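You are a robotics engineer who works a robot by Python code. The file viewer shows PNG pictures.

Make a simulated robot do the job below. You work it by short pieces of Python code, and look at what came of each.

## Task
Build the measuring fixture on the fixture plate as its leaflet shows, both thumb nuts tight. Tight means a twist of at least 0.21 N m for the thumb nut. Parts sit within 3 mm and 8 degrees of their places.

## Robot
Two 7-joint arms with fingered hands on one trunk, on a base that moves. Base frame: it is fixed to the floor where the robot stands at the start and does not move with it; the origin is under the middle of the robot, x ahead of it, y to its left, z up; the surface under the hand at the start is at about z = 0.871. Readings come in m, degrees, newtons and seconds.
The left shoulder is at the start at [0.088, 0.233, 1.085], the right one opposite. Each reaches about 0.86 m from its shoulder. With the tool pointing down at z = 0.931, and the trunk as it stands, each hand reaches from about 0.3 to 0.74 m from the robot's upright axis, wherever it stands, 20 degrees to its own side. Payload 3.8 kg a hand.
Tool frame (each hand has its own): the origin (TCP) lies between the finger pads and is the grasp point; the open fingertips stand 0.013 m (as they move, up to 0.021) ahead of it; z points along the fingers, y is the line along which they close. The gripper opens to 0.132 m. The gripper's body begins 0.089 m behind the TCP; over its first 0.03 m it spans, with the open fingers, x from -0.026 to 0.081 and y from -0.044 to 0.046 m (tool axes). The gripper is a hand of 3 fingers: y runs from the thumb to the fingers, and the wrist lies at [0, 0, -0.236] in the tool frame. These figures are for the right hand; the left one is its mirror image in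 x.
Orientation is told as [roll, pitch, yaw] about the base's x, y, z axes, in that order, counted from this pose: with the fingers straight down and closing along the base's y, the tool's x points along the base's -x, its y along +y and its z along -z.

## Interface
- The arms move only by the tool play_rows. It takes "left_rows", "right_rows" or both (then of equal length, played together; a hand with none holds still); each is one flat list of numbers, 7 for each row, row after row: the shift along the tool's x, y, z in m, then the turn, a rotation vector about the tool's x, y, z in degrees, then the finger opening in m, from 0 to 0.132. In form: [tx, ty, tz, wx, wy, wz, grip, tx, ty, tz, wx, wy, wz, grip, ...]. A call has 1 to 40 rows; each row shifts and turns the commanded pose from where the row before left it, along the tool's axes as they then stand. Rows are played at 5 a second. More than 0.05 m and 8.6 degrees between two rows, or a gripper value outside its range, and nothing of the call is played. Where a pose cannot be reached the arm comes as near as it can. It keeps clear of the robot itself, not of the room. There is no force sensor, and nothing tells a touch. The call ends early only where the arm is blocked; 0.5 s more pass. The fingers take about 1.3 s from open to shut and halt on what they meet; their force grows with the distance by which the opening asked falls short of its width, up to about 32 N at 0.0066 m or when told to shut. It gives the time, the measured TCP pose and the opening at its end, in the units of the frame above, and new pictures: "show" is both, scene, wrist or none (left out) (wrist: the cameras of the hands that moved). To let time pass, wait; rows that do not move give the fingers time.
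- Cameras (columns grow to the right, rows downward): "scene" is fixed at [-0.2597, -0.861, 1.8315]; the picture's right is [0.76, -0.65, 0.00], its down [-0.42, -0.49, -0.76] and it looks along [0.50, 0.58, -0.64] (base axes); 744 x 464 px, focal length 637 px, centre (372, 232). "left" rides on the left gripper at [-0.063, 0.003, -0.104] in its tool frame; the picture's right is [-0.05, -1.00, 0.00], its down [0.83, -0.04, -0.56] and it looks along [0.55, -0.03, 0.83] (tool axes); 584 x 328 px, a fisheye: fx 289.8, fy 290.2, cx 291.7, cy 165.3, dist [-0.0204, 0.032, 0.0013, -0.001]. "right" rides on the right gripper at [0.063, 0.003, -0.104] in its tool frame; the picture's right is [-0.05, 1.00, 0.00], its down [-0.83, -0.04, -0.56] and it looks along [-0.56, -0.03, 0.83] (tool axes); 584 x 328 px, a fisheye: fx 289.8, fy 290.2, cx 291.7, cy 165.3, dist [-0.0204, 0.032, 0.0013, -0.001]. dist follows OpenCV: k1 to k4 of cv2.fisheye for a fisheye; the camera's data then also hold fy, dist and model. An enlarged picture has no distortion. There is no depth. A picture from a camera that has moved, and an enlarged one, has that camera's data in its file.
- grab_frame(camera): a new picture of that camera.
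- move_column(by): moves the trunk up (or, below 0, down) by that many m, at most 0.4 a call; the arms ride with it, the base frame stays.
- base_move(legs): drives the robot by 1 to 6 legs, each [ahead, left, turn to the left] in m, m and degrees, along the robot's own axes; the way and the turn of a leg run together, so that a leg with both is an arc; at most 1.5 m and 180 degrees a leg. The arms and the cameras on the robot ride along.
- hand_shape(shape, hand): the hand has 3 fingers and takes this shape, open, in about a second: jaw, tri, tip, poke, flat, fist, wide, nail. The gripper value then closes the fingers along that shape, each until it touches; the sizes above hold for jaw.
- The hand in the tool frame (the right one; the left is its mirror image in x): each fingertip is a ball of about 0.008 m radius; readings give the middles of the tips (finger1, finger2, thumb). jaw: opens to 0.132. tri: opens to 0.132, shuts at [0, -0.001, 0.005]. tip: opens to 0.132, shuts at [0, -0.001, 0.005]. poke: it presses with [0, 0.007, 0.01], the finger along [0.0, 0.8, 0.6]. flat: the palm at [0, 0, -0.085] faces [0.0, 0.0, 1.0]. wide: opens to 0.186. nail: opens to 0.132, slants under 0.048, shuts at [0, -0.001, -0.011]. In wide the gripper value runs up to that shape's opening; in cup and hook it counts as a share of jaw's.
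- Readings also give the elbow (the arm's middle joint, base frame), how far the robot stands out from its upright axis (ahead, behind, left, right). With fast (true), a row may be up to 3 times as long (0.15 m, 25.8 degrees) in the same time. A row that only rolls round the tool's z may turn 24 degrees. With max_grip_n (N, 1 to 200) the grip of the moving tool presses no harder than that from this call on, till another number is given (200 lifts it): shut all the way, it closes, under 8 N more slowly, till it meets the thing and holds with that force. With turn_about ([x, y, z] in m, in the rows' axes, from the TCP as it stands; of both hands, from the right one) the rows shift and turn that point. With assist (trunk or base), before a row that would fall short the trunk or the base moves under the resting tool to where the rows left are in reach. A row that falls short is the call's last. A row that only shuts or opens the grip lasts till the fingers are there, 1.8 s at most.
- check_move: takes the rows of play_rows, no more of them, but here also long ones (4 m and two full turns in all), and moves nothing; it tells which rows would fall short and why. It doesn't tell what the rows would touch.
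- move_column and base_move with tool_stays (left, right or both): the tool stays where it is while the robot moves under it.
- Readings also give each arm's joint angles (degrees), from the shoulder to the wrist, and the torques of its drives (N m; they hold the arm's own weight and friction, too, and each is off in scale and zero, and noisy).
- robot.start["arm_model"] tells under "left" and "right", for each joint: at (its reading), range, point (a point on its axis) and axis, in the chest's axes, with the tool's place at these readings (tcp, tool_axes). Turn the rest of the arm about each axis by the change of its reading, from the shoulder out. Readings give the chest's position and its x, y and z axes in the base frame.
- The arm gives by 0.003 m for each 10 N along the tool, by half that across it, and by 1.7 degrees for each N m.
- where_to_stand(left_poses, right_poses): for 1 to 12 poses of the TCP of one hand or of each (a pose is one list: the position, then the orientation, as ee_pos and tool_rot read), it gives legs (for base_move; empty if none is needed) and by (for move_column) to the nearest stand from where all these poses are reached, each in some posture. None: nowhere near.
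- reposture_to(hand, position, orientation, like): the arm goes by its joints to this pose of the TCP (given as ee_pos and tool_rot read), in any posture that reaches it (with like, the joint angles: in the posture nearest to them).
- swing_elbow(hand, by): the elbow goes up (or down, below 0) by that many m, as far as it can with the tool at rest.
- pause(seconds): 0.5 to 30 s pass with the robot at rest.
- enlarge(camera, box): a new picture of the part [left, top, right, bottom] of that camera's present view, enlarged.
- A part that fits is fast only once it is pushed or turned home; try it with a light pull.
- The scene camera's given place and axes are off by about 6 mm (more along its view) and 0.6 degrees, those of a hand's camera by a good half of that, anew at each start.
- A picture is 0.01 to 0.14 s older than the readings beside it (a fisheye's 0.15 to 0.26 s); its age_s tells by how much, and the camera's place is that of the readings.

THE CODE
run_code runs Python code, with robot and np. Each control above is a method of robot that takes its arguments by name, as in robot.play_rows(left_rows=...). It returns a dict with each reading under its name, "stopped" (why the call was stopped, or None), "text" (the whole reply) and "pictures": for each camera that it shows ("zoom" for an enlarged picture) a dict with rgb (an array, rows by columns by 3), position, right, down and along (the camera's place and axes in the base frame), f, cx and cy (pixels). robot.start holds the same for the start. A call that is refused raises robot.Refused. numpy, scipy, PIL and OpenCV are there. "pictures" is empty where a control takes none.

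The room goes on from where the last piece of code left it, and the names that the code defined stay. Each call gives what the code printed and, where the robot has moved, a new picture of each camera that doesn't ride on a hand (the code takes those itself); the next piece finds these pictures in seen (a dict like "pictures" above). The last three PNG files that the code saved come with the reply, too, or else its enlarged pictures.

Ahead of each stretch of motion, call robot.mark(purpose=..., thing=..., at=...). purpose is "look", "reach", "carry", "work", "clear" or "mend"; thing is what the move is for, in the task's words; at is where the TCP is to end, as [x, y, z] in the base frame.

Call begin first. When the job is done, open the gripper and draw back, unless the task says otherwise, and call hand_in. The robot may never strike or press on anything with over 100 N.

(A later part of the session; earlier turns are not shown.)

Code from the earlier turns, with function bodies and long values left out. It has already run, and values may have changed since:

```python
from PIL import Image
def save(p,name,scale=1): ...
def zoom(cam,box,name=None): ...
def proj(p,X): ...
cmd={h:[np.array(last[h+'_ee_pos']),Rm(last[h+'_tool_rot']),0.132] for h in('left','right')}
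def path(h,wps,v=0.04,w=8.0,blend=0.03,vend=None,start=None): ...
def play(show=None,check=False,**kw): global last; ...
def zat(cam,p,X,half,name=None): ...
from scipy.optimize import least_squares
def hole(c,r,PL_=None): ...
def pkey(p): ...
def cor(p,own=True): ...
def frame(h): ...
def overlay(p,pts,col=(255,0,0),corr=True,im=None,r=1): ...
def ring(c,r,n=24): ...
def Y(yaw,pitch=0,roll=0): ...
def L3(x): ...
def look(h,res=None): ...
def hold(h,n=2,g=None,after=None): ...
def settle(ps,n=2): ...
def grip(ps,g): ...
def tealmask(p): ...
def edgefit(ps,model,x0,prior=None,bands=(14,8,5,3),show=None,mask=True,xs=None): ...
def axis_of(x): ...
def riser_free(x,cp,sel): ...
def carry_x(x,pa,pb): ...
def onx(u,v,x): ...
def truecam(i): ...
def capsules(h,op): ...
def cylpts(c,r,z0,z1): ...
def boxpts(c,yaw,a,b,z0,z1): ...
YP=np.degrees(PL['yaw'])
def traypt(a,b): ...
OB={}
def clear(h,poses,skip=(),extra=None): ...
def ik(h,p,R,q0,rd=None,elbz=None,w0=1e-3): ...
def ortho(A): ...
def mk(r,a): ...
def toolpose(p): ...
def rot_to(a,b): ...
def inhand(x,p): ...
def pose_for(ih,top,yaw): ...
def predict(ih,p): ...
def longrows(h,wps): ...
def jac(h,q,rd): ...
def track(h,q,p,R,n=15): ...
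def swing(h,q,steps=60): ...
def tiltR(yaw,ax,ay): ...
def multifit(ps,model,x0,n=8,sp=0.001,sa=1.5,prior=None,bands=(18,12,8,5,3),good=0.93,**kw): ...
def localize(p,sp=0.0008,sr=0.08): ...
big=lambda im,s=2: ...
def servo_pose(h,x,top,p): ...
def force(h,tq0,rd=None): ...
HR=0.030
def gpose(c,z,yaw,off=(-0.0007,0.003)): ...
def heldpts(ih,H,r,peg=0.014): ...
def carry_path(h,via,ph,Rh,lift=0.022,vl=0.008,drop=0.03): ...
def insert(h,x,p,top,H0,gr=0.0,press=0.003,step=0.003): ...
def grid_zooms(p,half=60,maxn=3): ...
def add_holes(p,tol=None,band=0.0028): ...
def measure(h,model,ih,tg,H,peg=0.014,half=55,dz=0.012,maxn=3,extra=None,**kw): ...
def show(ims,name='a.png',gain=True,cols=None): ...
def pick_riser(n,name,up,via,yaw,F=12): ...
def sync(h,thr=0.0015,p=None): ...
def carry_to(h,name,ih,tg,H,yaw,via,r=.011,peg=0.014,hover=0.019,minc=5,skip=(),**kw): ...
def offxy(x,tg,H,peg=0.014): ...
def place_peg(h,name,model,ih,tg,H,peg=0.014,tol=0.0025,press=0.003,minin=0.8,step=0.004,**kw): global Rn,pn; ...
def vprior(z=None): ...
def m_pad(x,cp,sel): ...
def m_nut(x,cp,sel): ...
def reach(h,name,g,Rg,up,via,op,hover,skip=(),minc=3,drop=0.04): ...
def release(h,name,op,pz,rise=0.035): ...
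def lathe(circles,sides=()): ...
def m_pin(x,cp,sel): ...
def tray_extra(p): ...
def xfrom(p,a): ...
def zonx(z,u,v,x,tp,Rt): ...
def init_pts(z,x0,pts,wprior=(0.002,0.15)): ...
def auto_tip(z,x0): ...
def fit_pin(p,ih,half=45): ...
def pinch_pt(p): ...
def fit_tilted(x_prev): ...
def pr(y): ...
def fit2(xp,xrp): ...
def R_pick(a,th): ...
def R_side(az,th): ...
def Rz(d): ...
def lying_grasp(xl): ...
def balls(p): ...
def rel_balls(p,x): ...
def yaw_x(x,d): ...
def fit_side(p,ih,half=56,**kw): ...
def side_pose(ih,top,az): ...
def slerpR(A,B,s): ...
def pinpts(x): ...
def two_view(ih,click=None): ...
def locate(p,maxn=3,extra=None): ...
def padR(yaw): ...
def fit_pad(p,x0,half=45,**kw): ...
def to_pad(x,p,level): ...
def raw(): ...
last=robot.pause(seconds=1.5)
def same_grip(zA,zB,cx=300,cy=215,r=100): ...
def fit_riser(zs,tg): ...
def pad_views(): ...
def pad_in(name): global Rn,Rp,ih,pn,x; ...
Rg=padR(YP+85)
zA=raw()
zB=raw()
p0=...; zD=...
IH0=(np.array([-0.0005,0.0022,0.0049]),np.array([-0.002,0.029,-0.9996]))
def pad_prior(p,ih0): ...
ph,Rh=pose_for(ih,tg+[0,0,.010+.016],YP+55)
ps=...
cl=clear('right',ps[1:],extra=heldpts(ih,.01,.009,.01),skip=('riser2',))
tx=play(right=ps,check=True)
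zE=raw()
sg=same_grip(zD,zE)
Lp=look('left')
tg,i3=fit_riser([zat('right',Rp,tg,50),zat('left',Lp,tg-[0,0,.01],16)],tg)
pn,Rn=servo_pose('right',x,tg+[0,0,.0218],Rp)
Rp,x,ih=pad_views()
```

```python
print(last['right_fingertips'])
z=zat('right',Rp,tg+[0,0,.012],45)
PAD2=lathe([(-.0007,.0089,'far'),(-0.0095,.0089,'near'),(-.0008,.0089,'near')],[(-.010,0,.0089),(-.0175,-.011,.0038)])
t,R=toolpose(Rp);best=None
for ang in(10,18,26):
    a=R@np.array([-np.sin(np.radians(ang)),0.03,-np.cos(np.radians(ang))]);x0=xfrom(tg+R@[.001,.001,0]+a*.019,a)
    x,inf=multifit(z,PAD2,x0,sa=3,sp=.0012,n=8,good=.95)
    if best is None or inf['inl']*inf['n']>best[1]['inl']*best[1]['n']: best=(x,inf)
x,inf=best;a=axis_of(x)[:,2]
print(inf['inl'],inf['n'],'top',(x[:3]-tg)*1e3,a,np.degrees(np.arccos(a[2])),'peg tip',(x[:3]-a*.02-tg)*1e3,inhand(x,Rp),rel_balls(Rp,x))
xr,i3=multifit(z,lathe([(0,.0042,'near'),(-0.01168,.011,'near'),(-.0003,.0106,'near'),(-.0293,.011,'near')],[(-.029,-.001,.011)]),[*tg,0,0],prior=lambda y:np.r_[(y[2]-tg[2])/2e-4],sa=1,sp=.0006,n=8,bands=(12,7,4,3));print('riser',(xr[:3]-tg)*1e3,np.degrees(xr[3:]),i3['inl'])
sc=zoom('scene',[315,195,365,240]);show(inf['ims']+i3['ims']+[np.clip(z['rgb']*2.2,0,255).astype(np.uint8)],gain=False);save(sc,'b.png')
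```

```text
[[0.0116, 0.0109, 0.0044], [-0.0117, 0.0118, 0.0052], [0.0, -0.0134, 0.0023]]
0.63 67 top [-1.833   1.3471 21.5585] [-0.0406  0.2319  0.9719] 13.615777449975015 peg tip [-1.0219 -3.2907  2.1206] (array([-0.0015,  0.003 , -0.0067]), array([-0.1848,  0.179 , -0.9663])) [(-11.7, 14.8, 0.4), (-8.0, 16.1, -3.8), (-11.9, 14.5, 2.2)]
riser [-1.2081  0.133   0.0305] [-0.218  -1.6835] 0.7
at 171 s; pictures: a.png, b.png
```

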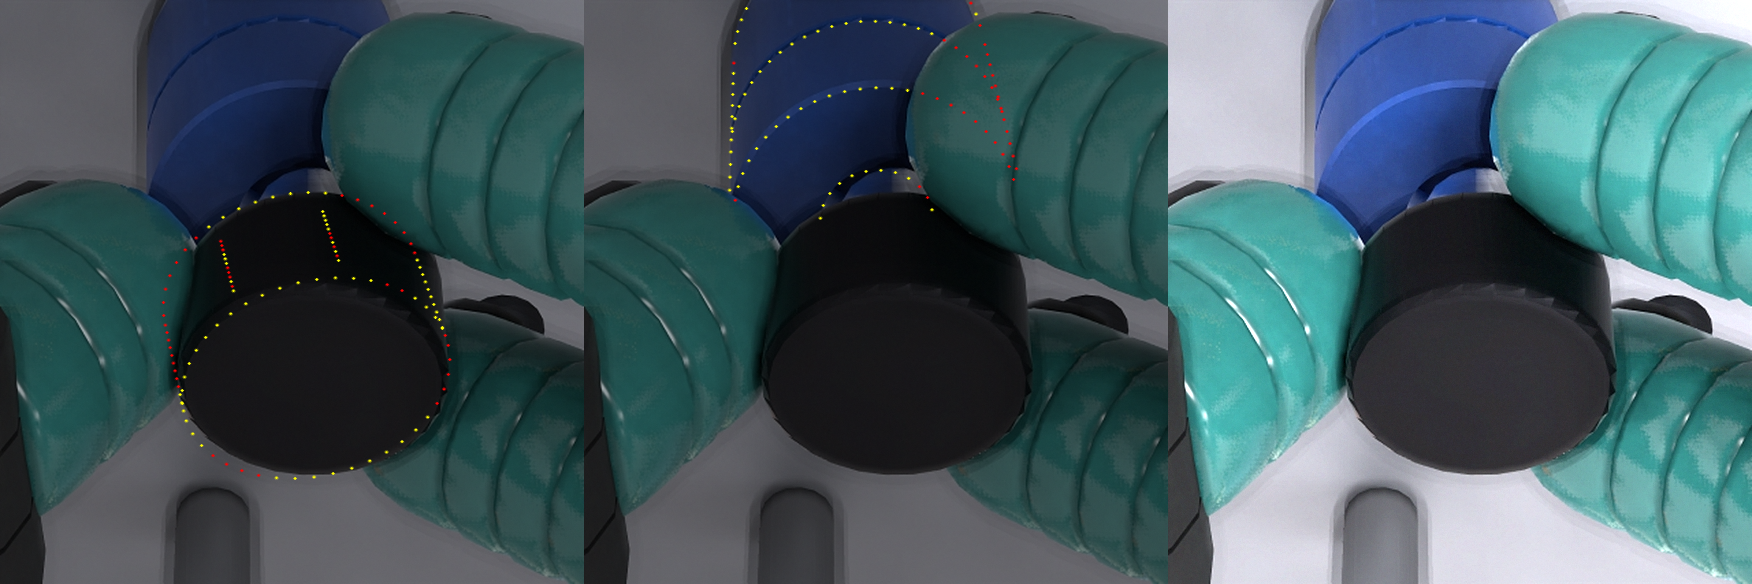

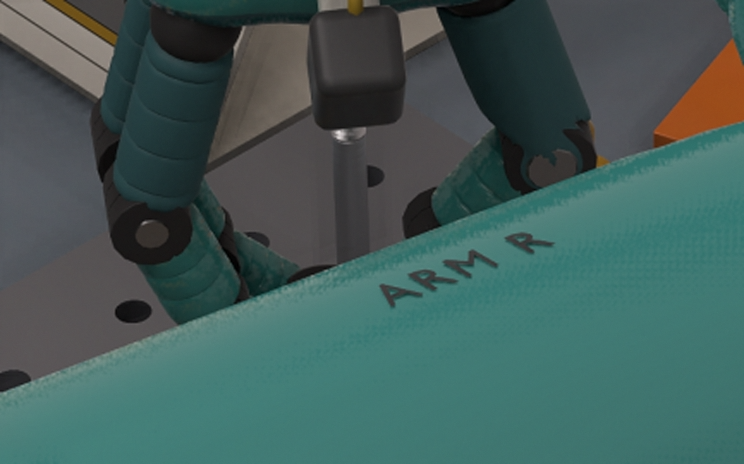

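```python
def fit_clicks(z,x0,groups,prior=None):
    """groups: [(h,r,[(u,v)..])] points lying on circles of the part"""
    q=cor(z)
    def f(x):
        R=axis_of(x);r=[]
        for h,rr,pts in groups:
            uv=proj(q,x[:3]+ring([0,0,h],rr,360)@R.T)
            r+=[np.linalg.norm(uv-np.array(p_),axis=1).min() for p_ in pts]
        return np.r_[r,prior(x) if prior else []]
    s=least_squares(f,x0,x_scale=1e-3,diff_step=None);return s.x,np.round(s.fun,1)
a=R@np.array([-.24,0.0,-.97]);x0=xfrom(tg+R@[.001,.001,0]+a*.019,a)
x,e=fit_clicks(z,x0,[(-.0007,.0089,[(178,380),(445,385),(310,473),(215,445),(410,443)]),(-.001,.0089,[(310,284),(230,304),(390,305)]),(-.0093,.0089,[(305,192),(240,207),(345,196),(198,243)])]);print(e)
zb=dict(z);zb['rgb']=np.clip(255*(z['rgb']/255.)**0.55,0,255).astype(np.uint8);zb.pop('sm',None)
x,inf=edgefit(zb,lathe([(-.0007,.0089,'far'),(-0.0093,.0089,'near'),(-.001,.0089,'near')]),x,bands=(5,4,3));a=axis_of(x)[:,2]
print(inf['inl'],inf['n'],'top',(x[:3]-tg)*1e3,a,np.degrees(np.arccos(a[2])),'peg tip',(x[:3]-a*.02-tg)*1e3,inhand(x,Rp),rel_balls(Rp,x),'hole in tool',R.T@(xr[:3]-t)*1e3,'tip in tool',R.T@(x[:3]-a*.02-t)*1e3)
Rx=axis_of(x);im=overlay(zb,np.vstack([x[:3]+ring([0,0,h],r,20)@Rx.T for h,r in((-.0185,.0038),)]),im=inf['ims'][0],col=(255,0,255));im=overlay(zb,ring(xr[:3],.0042,20),im=im,col=(0,255,255))
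Image.fromarray(im).resize((1000,1000),Image.LANCZOS).save('a.png')
```

```text
[3.9 2.1 2.1 1.1 0.6 1.3 1.9 2.1 2.3 1.9 1.7 1.3]
0.78 40 top [-1.7609  0.7555 22.4793] [0.1503 0.1726 0.9734] 13.233918773580724 peg tip [-4.7678 -2.6973  3.0104] (array([-0.001 ,  0.0026, -0.0076]), array([-0.234 , -0.0147, -0.9721])) [(-14.8, 12.4, 2.4), (-10.1, 16.1, -2.7), (-9.7, 16.2, -0.9)] hole in tool [-0.5933  1.2897 14.7814] tip in tool [ 3.6536  2.9207 11.8039]
at 171 s; pictures: a.png
```

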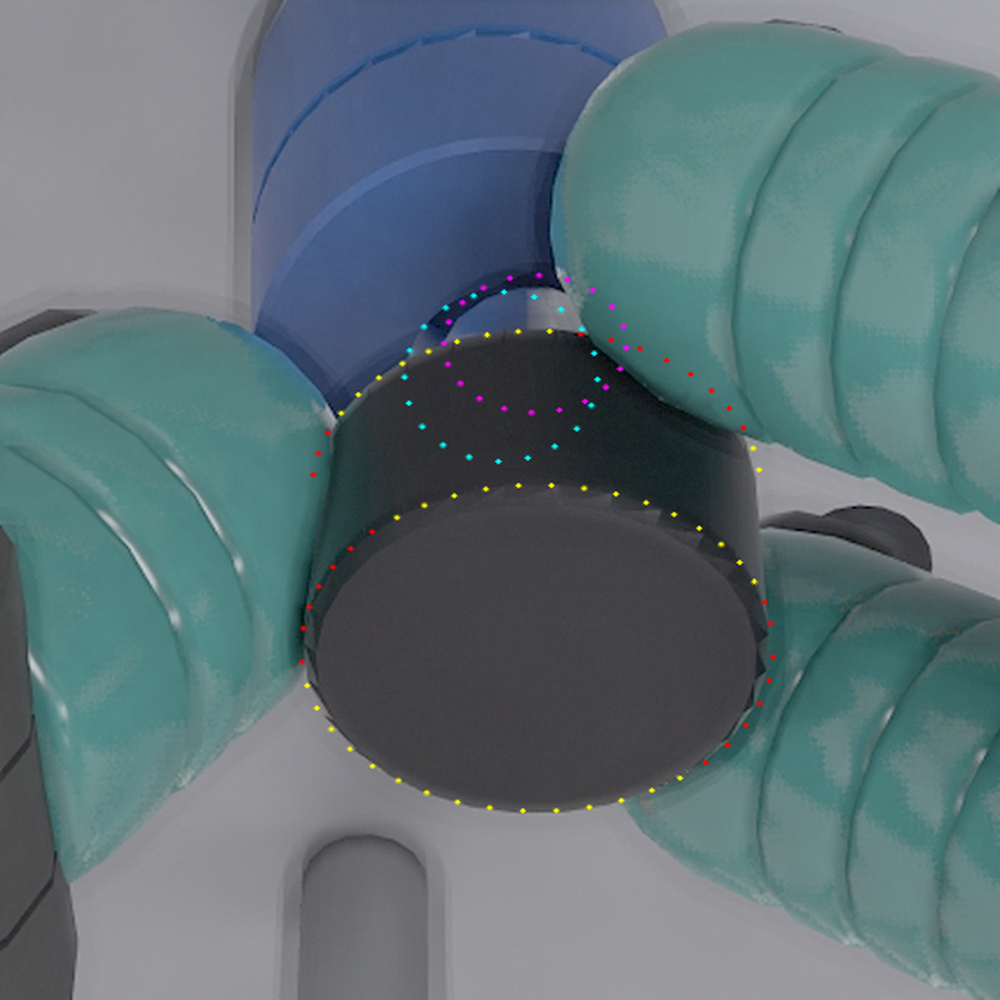

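```python
def padfree(x,cp,sel): return lathe([(-.0007,x[5],'far'),(-0.0093,x[5],'near'),(-.001,x[5],'near')])(x,cp,sel)
rv=x[:3]-cor(z)['position'];rv/=np.linalg.norm(rv);x0=np.r_[x[:3]+rv*.004,x[3:],.0091]
x,inf=edgefit(zb,padfree,x0,bands=(5,4,3),prior=lambda y:np.array([(y[2]-axis_of(y)[2,2]*.02-tg[2]+.0003)/1e-4]));a=axis_of(x)[:,2]
print(inf['inl'],'r',x[5]*1e3,'top',(x[:3]-tg)*1e3,np.degrees(np.arccos(a[2])),'peg tip',(x[:3]-a*.02-tg)*1e3,rel_balls(Rp,x))
RP=x[5];x=x[:5];ih=inhand(x,Rp);e=x[:3]-a*.019-tg
robot.mark(purpose='mend',thing='black pad 2',at=L3(cmd['right'][0]-[e[0],e[1],.003]))
p0=cmd['right'][0].copy();Rn=cmd['right'][1]
play(right=settle([(p0+[0,0,.002],Rn,0.0),(p0+[-e[0]*.5,-e[1]*.5,.0025],Rn,0.0),(p0+[-e[0],-e[1],.0025],Rn,0.0)]));print(last['right_fingertips'])
def pad_tilted(ih,zt=None):
    p=look('right');locate(p);z=zat('right',p,tg+[0,0,.010],45);zb=dict(z);zb['rgb']=np.clip(255*(z['rgb']/255.)**0.55,0,255).astype(np.uint8);t,R=toolpose(p)
    x,inf=multifit(zb,lathe([(-.0007,RP,'far'),(-0.0093,RP,'near'),(-.001,RP,'near')]),predict(ih,p),sa=3,sp=.0007,n=10,good=.9,bands=(12,7,4,3),prior=zt or (lambda y:np.array([((R.T@(y[:3]-t))[2]-ih[0][2])/4e-4])));a=axis_of(x)[:,2]
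    xr,i3=multifit(zb,lathe([(-0.01168,.011,'near'),(-.0003,.0106,'near'),(-.0293,.011,'near')],[(-.029,-.001,.011)]),[*tg,0,0],prior=lambda y:np.r_[(y[2]-tg[2])/1e-4,(y[:2]-axis_of(y)[:2,2]*.03-tg[:2])/3e-4],sa=1,sp=.0006,n=6,bands=(12,7,4,3))
    print('pad',inf['inl'],inf['n'],'top',np.round((x[:3]-tg)*1e3,1),'axis',np.round(a,2),'peg tip',np.round((x[:3]-a*.02-tg)*1e3,1),'| riser',np.round((xr[:3]-tg)*1e3,1),i3['inl'],'| tcp-cmd',np.round((t-cmd['right'][0])*1e3,1),np.round(inhand(x,p)[0]*1e3,1),rel_balls(p,x))
    im=overlay(zb,x[:3]+ring([0,0,-.0185],.0038,20)@axis_of(x).T,im=inf['ims'][0],col=(255,0,255));im=overlay(zb,ring(xr[:3],.0042,20),im=im,col=(0,255,255))
    zl=zat('left',frame('left'),tg+[0,0,.006],12);show([im,zl]);return p,x,inhand(x,p),xr
Rp,x,ih,xr=pad_tilted(ih)
```

```text
0.87 r 9.043735227993137 top [-0.6669  2.6025 19.2696] 12.138393788531706 peg tip [-3.3999 -0.5938 -0.2833] [(-11.9, 14.9, 2.9), (-7.6, 13.9, -1.9), (-7.1, 16.1, -0.2)]
right t 172.2 pos [0.4204, 0.0342, 0.9347] err mm [-0.3  1.3  1.5] rot [1.3, -0.4, 58.4] open 0.0119 q [89.6, 27.0, -68.5, 91.6, -95.1, 92.3, 113.3]
[[0.0116, 0.0109, 0.0044], [-0.0117, 0.0118, 0.0052], [0.0, -0.0134, 0.0023]]
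pad 0.93 40 top [ 3.4  2.  21.4] axis [0.14 0.15 0.98] peg tip [ 0.5 -1.   1.9] | riser [ 0.1  0.  -0. ] 0.89 | tcp-cmd [0.3 0.2 0.4] [-3.   2.5 -4.4] [(-11.9, 14.9, 2.9), (-7.8, 14.0, -1.7), (-6.9, 16.1, -0.4)]
at 172 s; pictures: scene, a.png
```

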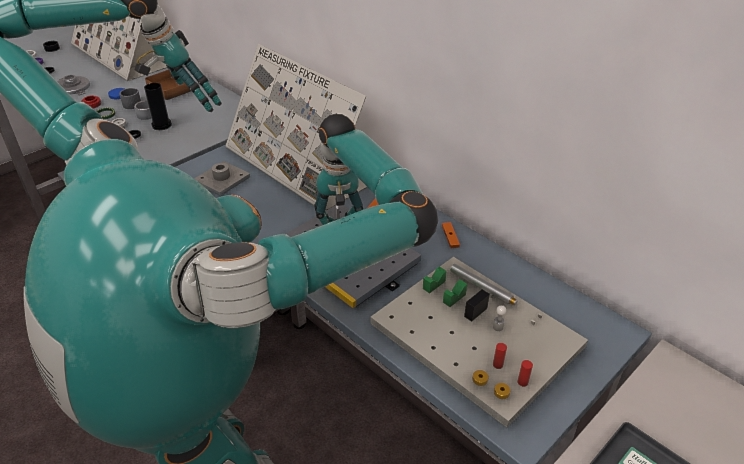

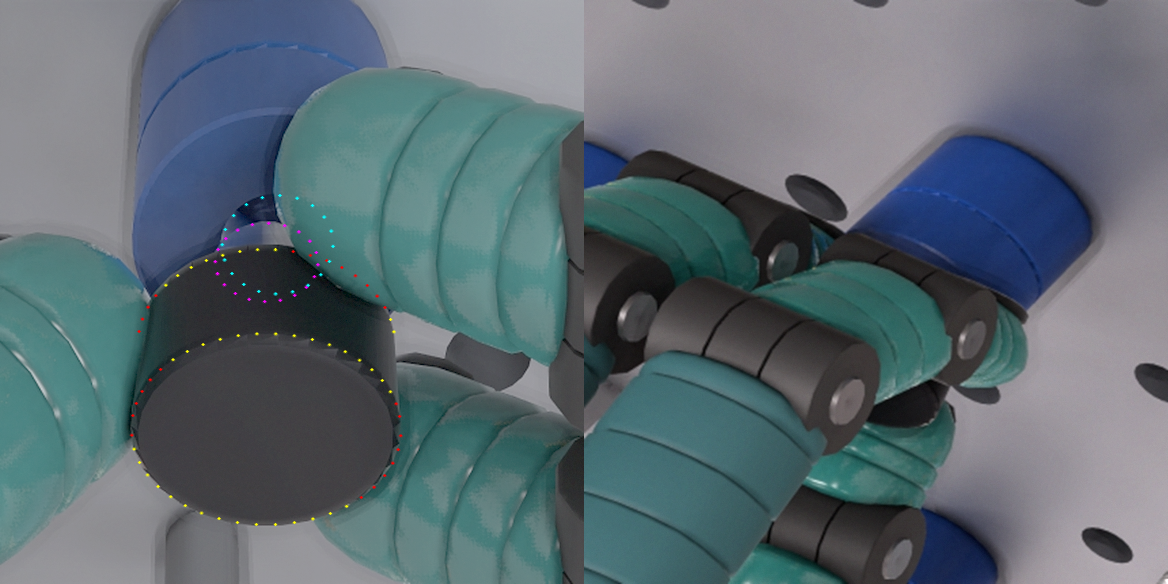

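```python
import inspect
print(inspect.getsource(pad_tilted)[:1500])
Rp,x,ih,xr=pad_tilted(ih)
```

```text
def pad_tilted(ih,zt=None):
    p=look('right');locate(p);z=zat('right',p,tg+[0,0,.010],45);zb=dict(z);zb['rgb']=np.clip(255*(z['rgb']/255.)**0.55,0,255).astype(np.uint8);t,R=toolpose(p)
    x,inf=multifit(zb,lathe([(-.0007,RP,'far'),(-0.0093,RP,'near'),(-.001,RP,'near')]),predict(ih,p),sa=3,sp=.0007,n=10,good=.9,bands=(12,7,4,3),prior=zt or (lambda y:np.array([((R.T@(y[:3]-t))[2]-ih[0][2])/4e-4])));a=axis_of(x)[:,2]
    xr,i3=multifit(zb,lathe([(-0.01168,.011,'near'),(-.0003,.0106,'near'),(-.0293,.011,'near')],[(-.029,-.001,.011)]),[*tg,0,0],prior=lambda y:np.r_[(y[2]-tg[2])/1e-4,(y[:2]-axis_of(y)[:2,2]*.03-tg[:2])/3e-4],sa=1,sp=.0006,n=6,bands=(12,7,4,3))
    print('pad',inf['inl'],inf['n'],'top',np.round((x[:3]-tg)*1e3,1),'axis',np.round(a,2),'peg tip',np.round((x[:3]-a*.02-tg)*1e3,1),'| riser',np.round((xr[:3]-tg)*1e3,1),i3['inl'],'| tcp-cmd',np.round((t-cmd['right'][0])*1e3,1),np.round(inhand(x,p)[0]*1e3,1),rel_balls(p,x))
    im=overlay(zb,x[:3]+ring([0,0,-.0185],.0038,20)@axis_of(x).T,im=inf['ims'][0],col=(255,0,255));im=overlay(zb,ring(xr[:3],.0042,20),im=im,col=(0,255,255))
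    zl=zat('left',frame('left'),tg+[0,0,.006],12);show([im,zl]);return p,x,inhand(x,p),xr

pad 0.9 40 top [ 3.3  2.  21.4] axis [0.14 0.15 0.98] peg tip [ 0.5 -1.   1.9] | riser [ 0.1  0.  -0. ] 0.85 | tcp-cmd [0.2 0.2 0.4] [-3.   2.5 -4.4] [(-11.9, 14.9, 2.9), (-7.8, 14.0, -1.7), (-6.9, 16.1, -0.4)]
at 172 s; pictures: a.png
```

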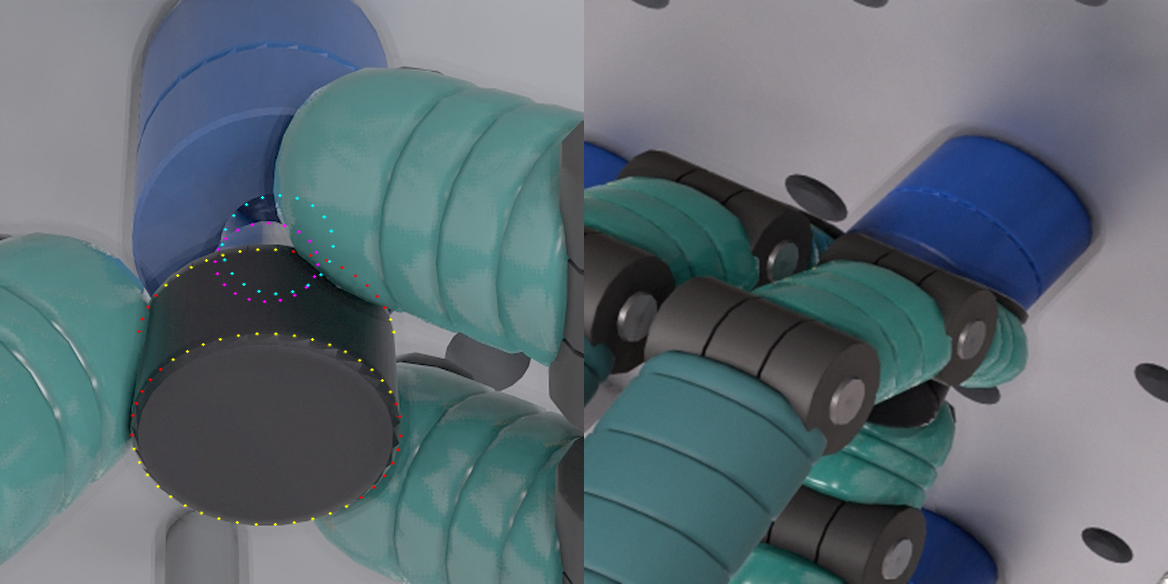

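```python
h='right'
robot.mark(purpose='mend',thing='black pad',at=L3(cmd[h][0]+[-.002,-.001,-.005]))
p1=cmd[h][0]+[-.0004,.0011,-.0003];p2=p1+[0,0,-.0012]
play(right=settle([(p1,cmd[h][1],0.),(p2,cmd[h][1],0.)]))
Rp,x,ih,xr=pad_tilted(ih)
```

```text
right t 173.1 pos [0.4211, 0.0357, 0.9321] err mm [0.8 1.7 0.4] rot [1.3, -0.4, 58.4] open 0.0119 q [89.5, 26.7, -68.7, 91.4, -95.3, 92.1, 113.4]
pad 0.85 40 top [ 2.9  3.5 19.3] axis [0.14 0.15 0.98] peg tip [ 0.2  0.5 -0.3] | riser [ 0.1  0.  -0. ] 0.89 | tcp-cmd [ 0.2  0.6 -0.3] [-3.   2.5 -4.5] [(-11.9, 14.8, 2.8), (-7.8, 14.0, -1.7), (-7.0, 16.1, -0.4)]
at 173 s; pictures: scene, a.png
```

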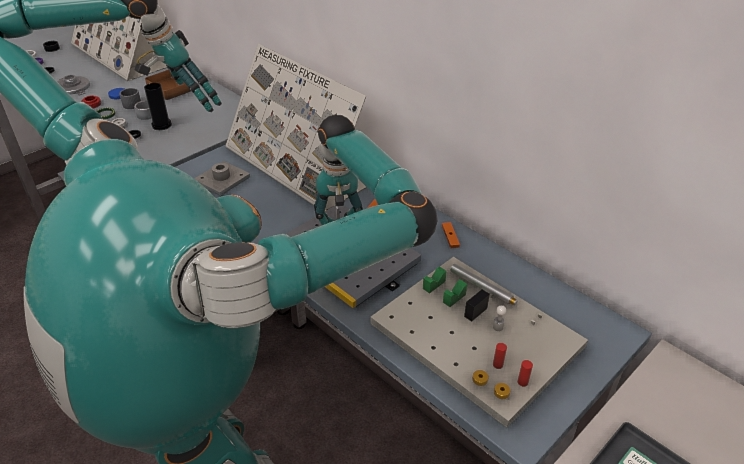

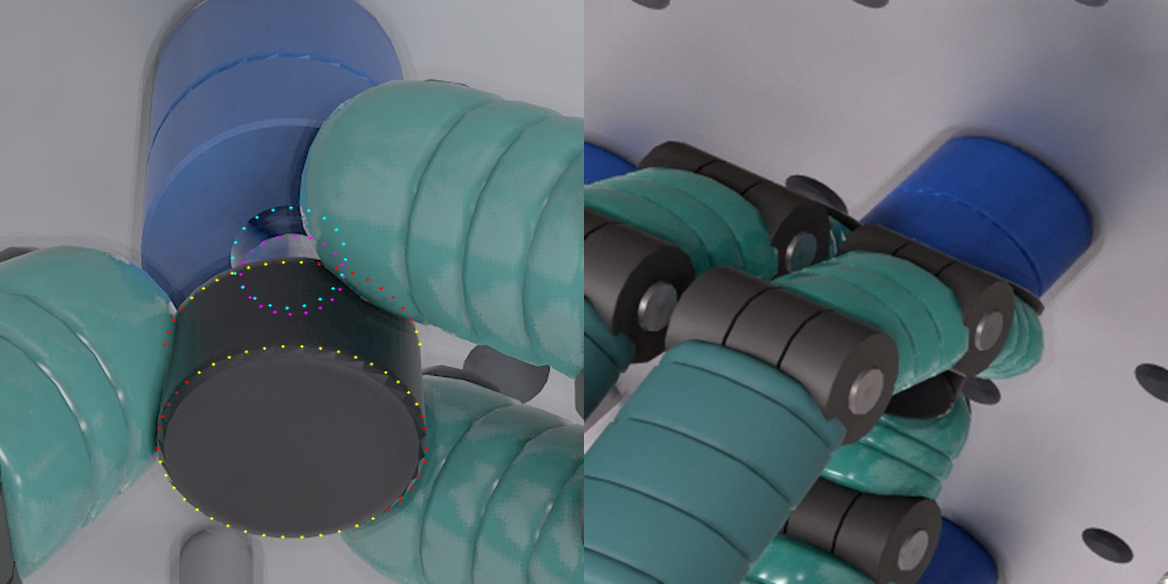

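```python
p1=cmd[h][0]+[-.0004,-.0007,-.001];p2=p1+[-.0004,-.0004,-.0014]
play(right=settle([(p1,cmd[h][1],0.),(p2,cmd[h][1],0.)]))
Rp,x,ih,xr=pad_tilted(ih)
```

```text
right t 174.0 pos [0.4201, 0.0322, 0.9322] err mm [ 0.6 -0.7  2.9] rot [1.3, -0.4, 58.4] open 0.0118 q [89.3, 27.0, -68.7, 91.8, -95.4, 92.0, 113.4]
pad 0.85 39 top [ 2.7  1.5 18.6] axis [0.15 0.14 0.98] peg tip [-0.4 -1.4 -0.9] | riser [-0.1 -0.1 -0. ] 0.82 | tcp-cmd [ 0.8 -0.1  1. ] [-2.8  2.4 -5. ] [(-12.5, 14.6, 2.9), (-8.3, 14.2, -1.7), (-7.2, 16.1, -0.6)]
at 174 s; pictures: scene, a.png
```

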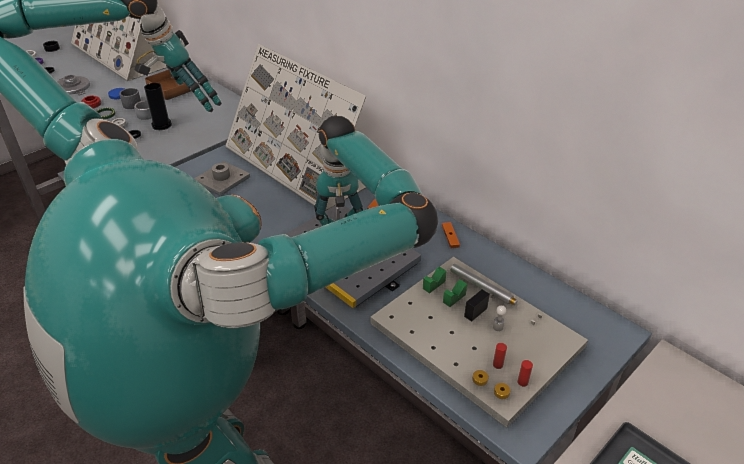

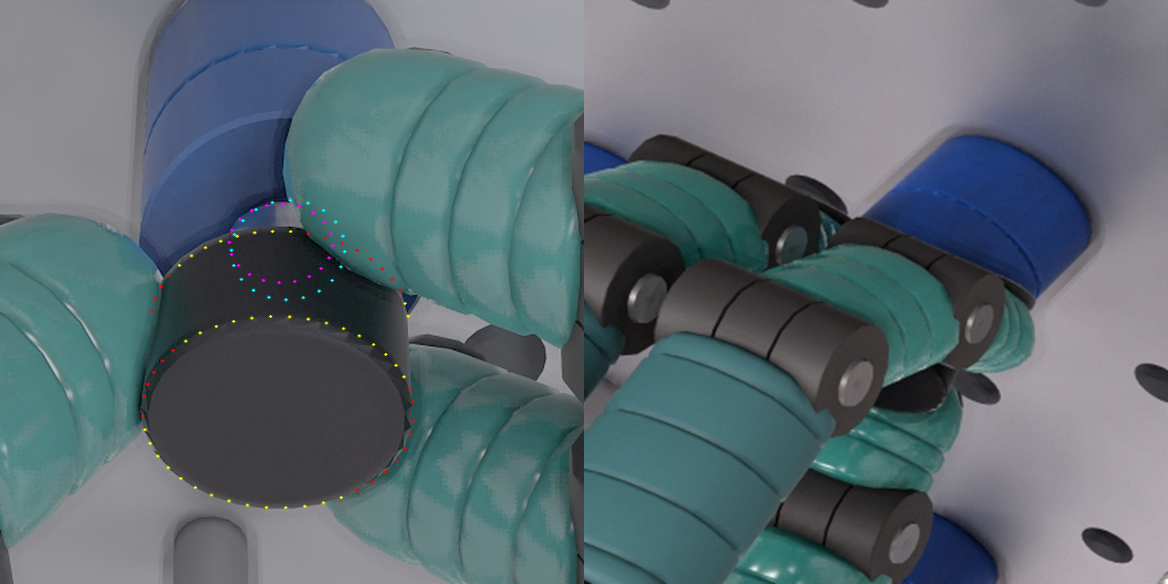

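```python
p1=cmd[h][0]+[.0004,.0009,.0005]
play(right=settle([(p1,cmd[h][1],0.)],2))
Rp,x,ih,xr=pad_tilted(ih)
```

```text
right t 174.7 pos [0.4205, 0.0325, 0.9323] err mm [ 0.6 -1.3  2.5] rot [1.2, -0.3, 58.5] open 0.0118 q [89.4, 26.8, -68.7, 91.5, -95.4, 92.1, 113.3]
pad 0.82 40 top [ 3.   1.8 18.6] axis [0.16 0.15 0.98] peg tip [-0.2 -1.2 -0.9] | riser [ 0.1  0.1 -0. ] 0.81 | tcp-cmd [ 0.6 -0.7  0.4] [-2.8  2.3 -5. ] [(-12.7, 14.5, 3.0), (-8.4, 14.3, -1.8), (-7.2, 16.0, -0.7)]
at 175 s; pictures: scene, a.png
```

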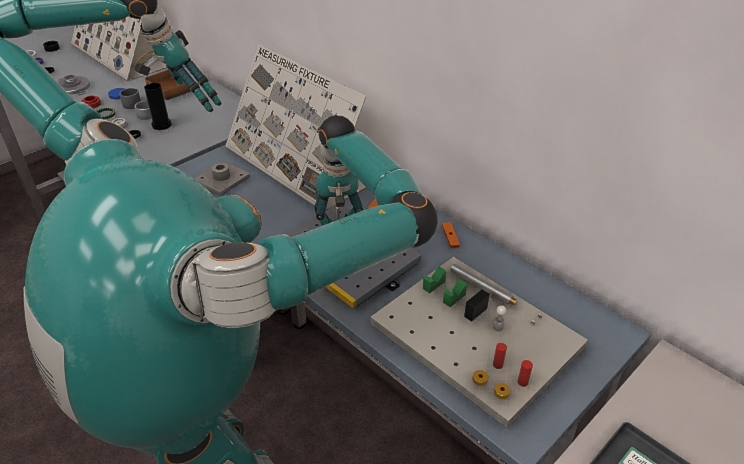

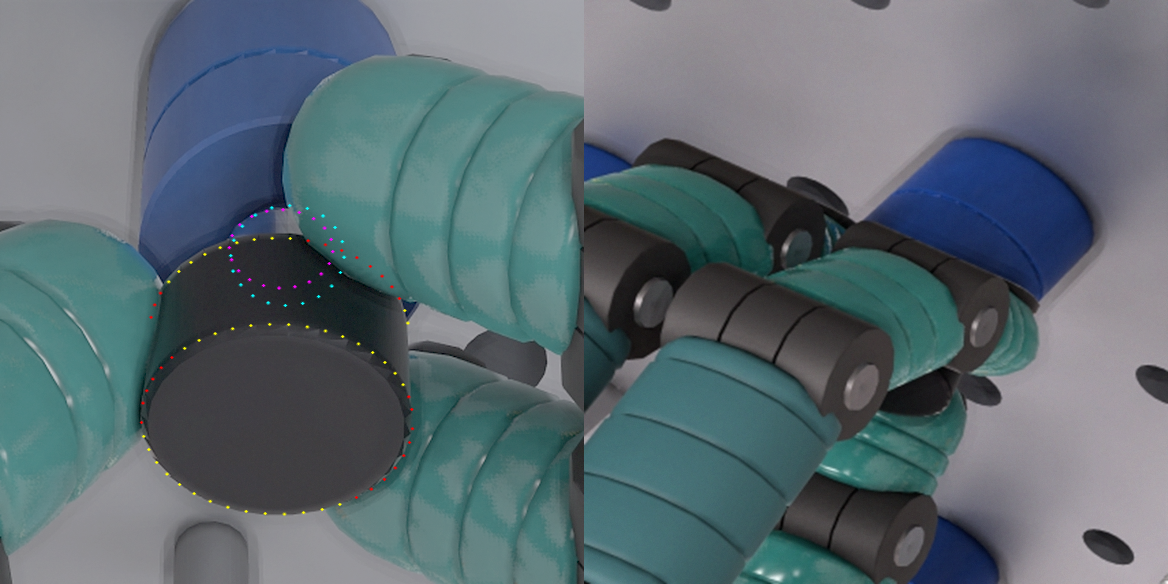

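```python
p1=cmd[h][0]+[.0001,.0009,.0004]
play(right=settle([(p1,cmd[h][1],0.)],2))
Rp,x,ih,xr=pad_tilted(ih)
```

```text
right t 175.5 pos [0.4203, 0.0349, 0.9324] err mm [0.3 0.2 2.2] rot [1.2, -0.3, 58.5] open 0.0118 q [89.4, 26.7, -68.7, 91.3, -95.4, 92.1, 113.2]
pad 0.85 40 top [ 3.6  2.8 18.8] axis [0.17 0.16 0.97] peg tip [ 0.2 -0.4 -0.6] | riser [ 0.2  0.2 -0. ] 0.83 | tcp-cmd [ 1.2 -0.6  0.1] [-2.8  2.4 -5.2] [(-13.0, 14.2, 3.1), (-8.4, 14.4, -1.9), (-7.3, 16.1, -0.8)]
at 176 s; pictures: scene, a.png
```

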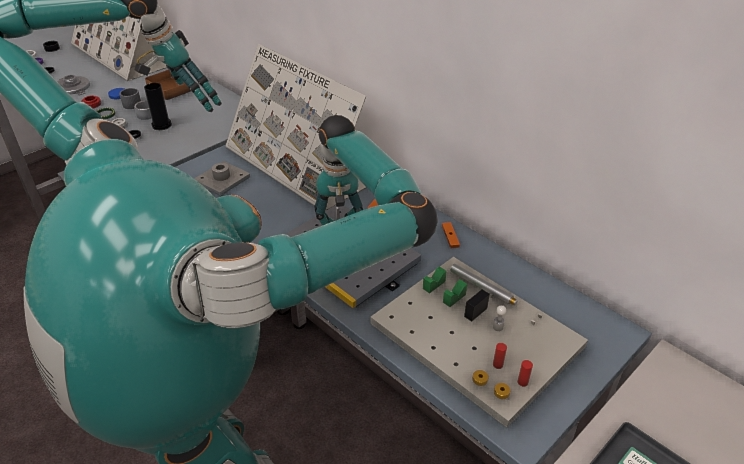

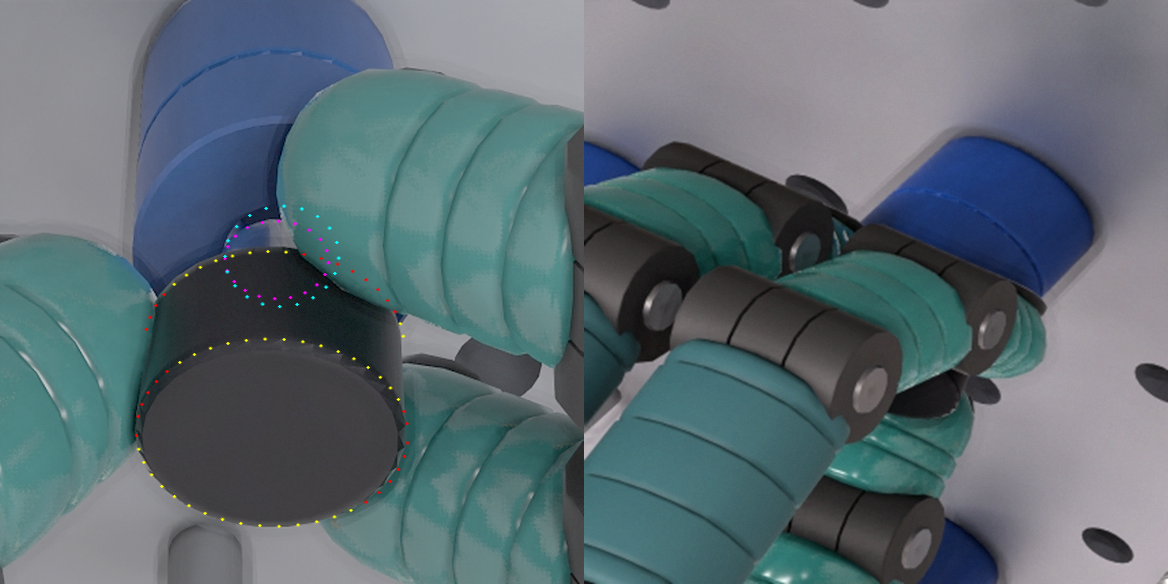

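```python
p1=cmd[h][0]+[0,0,-.0015];p2=p1+[-.0002,0,-.0015]
play(right=settle([(p1,cmd[h][1],0.),(p2,cmd[h][1],0.)],2))
Rp,x,ih,xr=pad_tilted(ih)
```

```text
right t 176.4 pos [0.4194, 0.0344, 0.9305] err mm [-0.4 -0.3  3.3] rot [1.2, -0.4, 58.5] open 0.0119 q [89.3, 26.7, -68.8, 91.5, -95.5, 91.9, 113.4]
pad 0.92 36 top [ 2.6  3.1 18.5] axis [0.2  0.16 0.97] peg tip [-1.3 -0.1 -0.9] | riser [-0.1  0.2  0. ] 0.82 | tcp-cmd [-0.1  0.   2.2] [-2.8  1.8 -5.7] [(-13.7, 14.2, 3.5), (-8.9, 14.8, -1.9), (-7.5, 15.8, -1.2)]
at 176 s; pictures: scene, a.png
```

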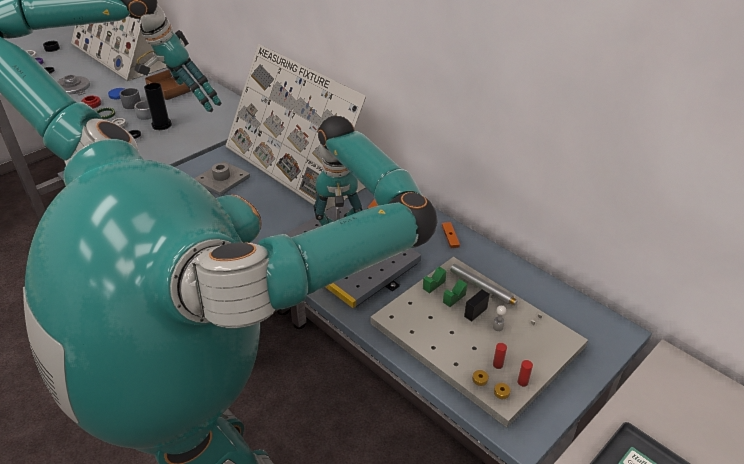

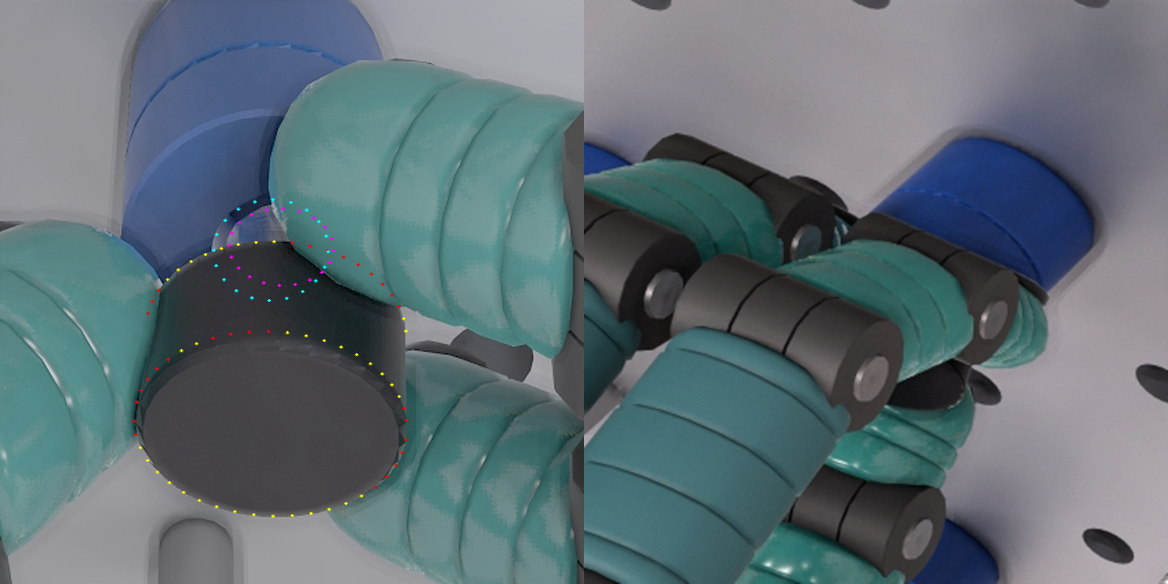

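```python
p1=cmd[h][0]+[.0003,0,.0009];p2=p1+[.0007,-.0001,0]
play(right=settle([(p1,cmd[h][1],0.),(p2,cmd[h][1],0.)],2))
Rp,x,ih,xr=pad_tilted(ih)
```

```text
right t 177.3 pos [0.4205, 0.0355, 0.9304] err mm [-0.3  0.9  2.3] rot [1.3, -0.3, 58.5] open 0.0116 q [89.4, 26.5, -68.8, 91.1, -95.4, 92.0, 113.2]
pad 0.73 41 top [ 3.3  3.4 18.9] axis [0.2  0.18 0.96] peg tip [-0.6 -0.1 -0.4] | riser [ 0.2  0.5 -0. ] 0.83 | tcp-cmd [-0.1  0.2  1.8] [-2.9  2.2 -5.6] [(-13.7, 14.0, 3.6), (-8.6, 14.6, -2.2), (-7.5, 16.0, -1.1)]
at 177 s; pictures: scene, a.png
```

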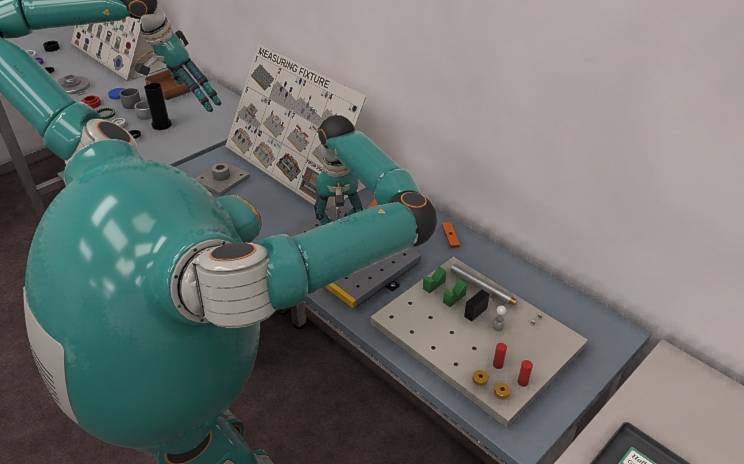

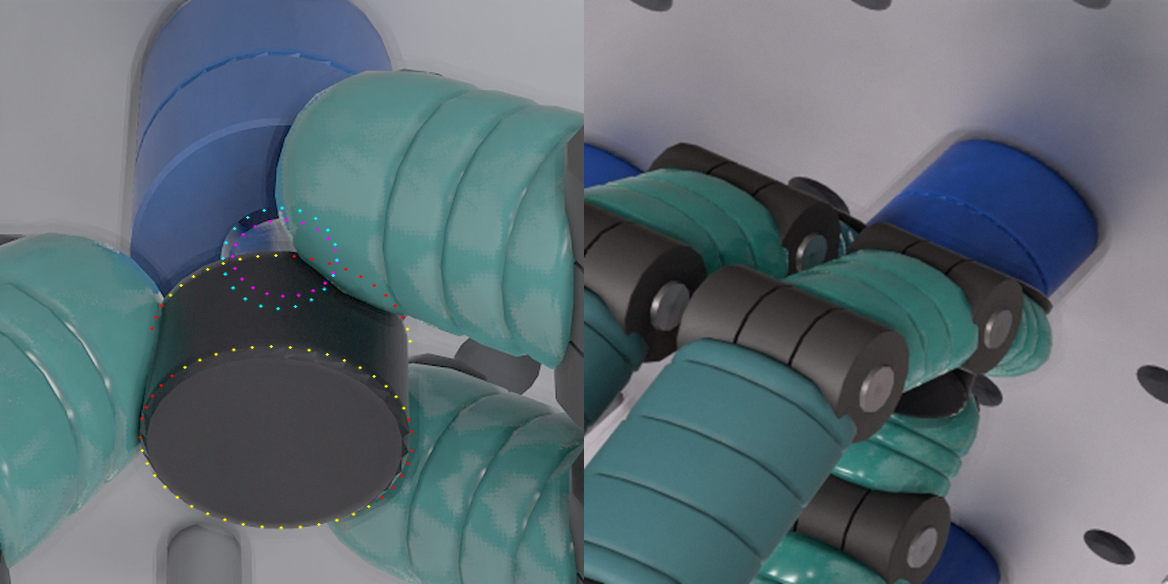

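```python
t,R=toolpose(Rp);print(np.round((t-tg)*1e3,1),last['right_fingertips'],last['right_opening'])
print(np.round((balls(Rp)-tg)*1e3,1))
print('cage',np.round((t+R@[-.0007,.0025,.0047]-tg)*1e3,1))
p=look('right');z=zat('right',p,tg+[0,0,.002],24);zb=dict(z);zb['rgb']=np.clip(255*(z['rgb']/255.)**0.55,0,255).astype(np.uint8)
show([zb])
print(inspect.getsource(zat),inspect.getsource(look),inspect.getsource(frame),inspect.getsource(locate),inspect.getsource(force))
```

```text
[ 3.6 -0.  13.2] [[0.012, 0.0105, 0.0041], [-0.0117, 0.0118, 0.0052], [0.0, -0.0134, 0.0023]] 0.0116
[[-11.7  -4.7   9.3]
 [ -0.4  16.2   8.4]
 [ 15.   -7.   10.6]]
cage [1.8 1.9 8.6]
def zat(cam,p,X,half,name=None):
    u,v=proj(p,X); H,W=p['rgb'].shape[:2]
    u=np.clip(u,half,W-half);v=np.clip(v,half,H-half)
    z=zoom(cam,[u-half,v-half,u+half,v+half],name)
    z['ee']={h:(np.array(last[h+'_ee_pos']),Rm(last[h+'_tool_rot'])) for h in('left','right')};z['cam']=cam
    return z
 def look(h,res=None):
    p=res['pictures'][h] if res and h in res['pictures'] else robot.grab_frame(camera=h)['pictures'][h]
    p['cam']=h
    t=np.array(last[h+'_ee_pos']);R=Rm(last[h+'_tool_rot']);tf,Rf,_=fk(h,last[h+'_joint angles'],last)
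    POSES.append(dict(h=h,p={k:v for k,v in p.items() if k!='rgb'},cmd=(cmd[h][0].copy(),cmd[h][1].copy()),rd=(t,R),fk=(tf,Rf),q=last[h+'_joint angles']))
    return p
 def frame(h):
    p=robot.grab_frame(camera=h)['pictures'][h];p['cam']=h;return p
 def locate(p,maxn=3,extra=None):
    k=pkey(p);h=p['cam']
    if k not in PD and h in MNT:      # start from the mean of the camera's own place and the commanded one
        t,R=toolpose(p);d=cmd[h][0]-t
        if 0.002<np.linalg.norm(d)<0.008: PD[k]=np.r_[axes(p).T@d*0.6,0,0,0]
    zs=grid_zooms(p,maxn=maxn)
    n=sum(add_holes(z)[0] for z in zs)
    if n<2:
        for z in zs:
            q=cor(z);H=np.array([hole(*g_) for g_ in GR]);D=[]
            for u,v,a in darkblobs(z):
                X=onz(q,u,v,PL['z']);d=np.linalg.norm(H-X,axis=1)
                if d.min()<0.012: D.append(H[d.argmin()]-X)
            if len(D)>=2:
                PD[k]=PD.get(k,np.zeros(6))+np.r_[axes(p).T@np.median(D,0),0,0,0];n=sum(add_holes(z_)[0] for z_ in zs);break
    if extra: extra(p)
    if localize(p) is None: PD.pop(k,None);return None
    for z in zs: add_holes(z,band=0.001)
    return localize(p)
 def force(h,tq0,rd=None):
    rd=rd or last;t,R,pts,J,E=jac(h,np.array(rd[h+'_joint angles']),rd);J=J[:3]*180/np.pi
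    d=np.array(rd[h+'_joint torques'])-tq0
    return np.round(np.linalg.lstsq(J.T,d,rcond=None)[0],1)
at 177 s; pictures: a.png
```

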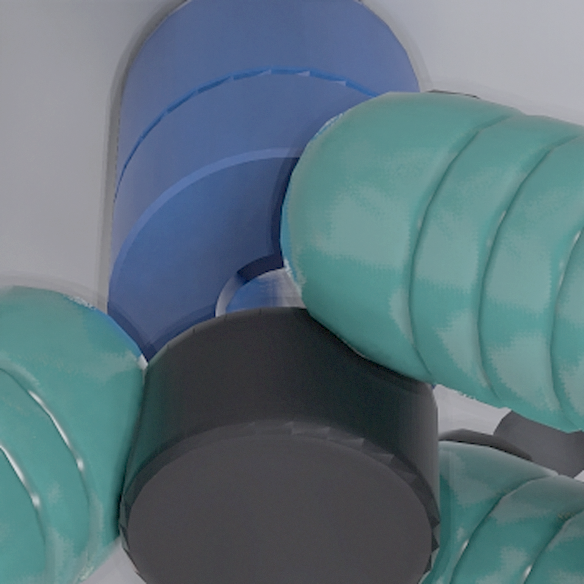

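```python
Rr=cmd[h][1];p1=cmd[h][0]+[0,0,.0010];p2=p1+[-.0012,-.001,.0006];p3=p1+[-.0024,-.0019,.0016]
play(right=settle([(p1,Rr,0.),(p1,Rr,0.0155),(p2,Rr,0.0155),(p3,Rr,0.0155)],2))
p=look('right');locate(p);z=zat('right',p,tg+[0,0,.008],45);zb=dict(z);zb['rgb']=np.clip(255*(z['rgb']/255.)**0.55,0,255).astype(np.uint8)
im=overlay(zb,np.vstack([ring(tg,.0042,20),ring(tg+[0,0,.01],.0085,30)]),col=(0,255,255))
zl=zat('left',frame('left'),tg+[0,0,.006],12);show([im,zl]);print(np.round((balls(p)-tg)*1e3,1))
```

```text
right t 178.6 pos [0.4198, 0.0344, 0.9321] err mm [1.4 1.7 1.4] rot [1.2, -0.4, 58.4] open 0.0154 q [89.4, 26.9, -68.7, 91.7, -95.4, 92.1, 113.5]
[[-14.3  -4.5   9.8]
 [ -3.   16.5   9.2]
 [ 16.3  -9.1  10.7]]
at 179 s; pictures: scene, a.png
```

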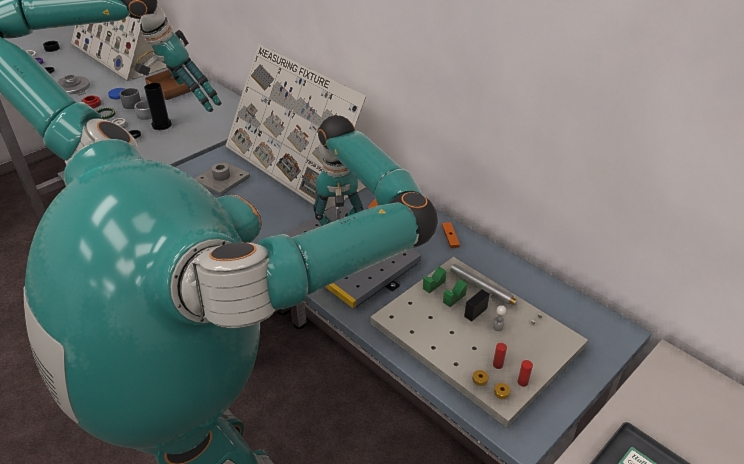

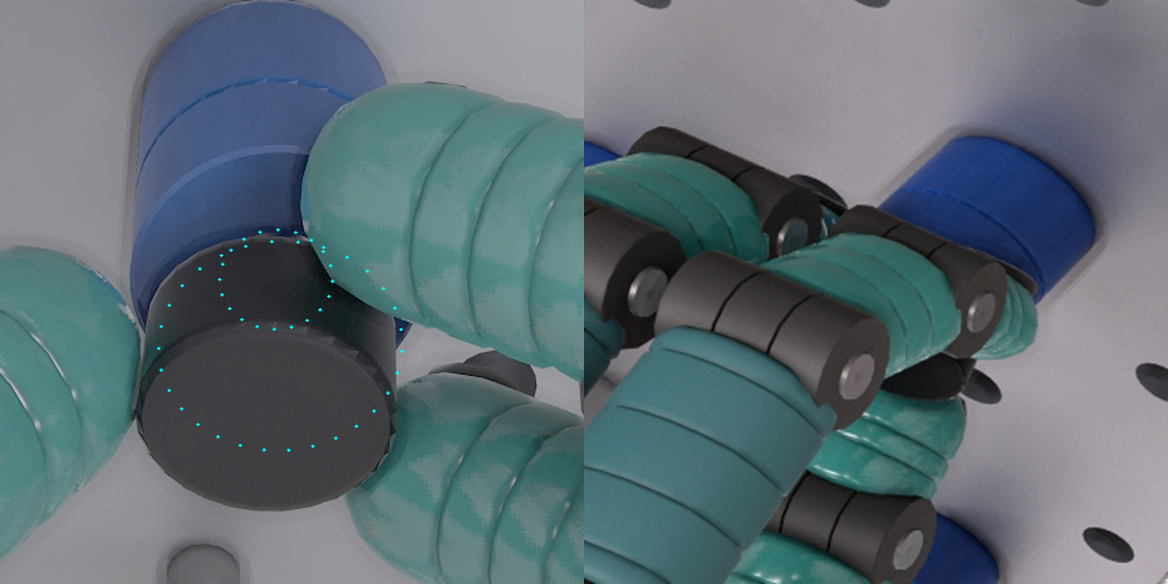

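```python
def pad_free(p,zb,x0):
    def pr(y):
        a=axis_of(y)[:,2];m=y[:3]-a*((y[2]-tg[2])/a[2]);return (m[:2]-tg[:2])/4e-4
    x,inf=multifit(zb,lathe([(-.0007,RP,'far'),(-0.0093,RP,'near'),(-.001,RP,'near')]),x0,sa=4,sp=.0012,n=20,good=.97,bands=(12,7,4,3),prior=pr);a=axis_of(x)[:,2]
    print('pad',inf['inl'],inf['n'],inf['med'],'top',np.round((x[:3]-tg)*1e3,1),'axis',np.round(a,2),'peg tip',np.round((x[:3]-a*.02-tg)*1e3,1),rel_balls(p,x));return x,inf
x,inf=pad_free(p,zb,np.r_[tg+[.002,.001,.016],-.07,.12]);show([inf['ims'][0]])
```

```text
pad 0.88 40 0.35 top [ 2.7  1.6 15. ] axis [0.15 0.07 0.99] peg tip [-0.4  0.1 -4.7] [(-8.2, 16.9, 2.9), (-5.5, 16.1, -0.4), (-3.0, 17.6, -1.4)]
at 179 s; pictures: a.png
```

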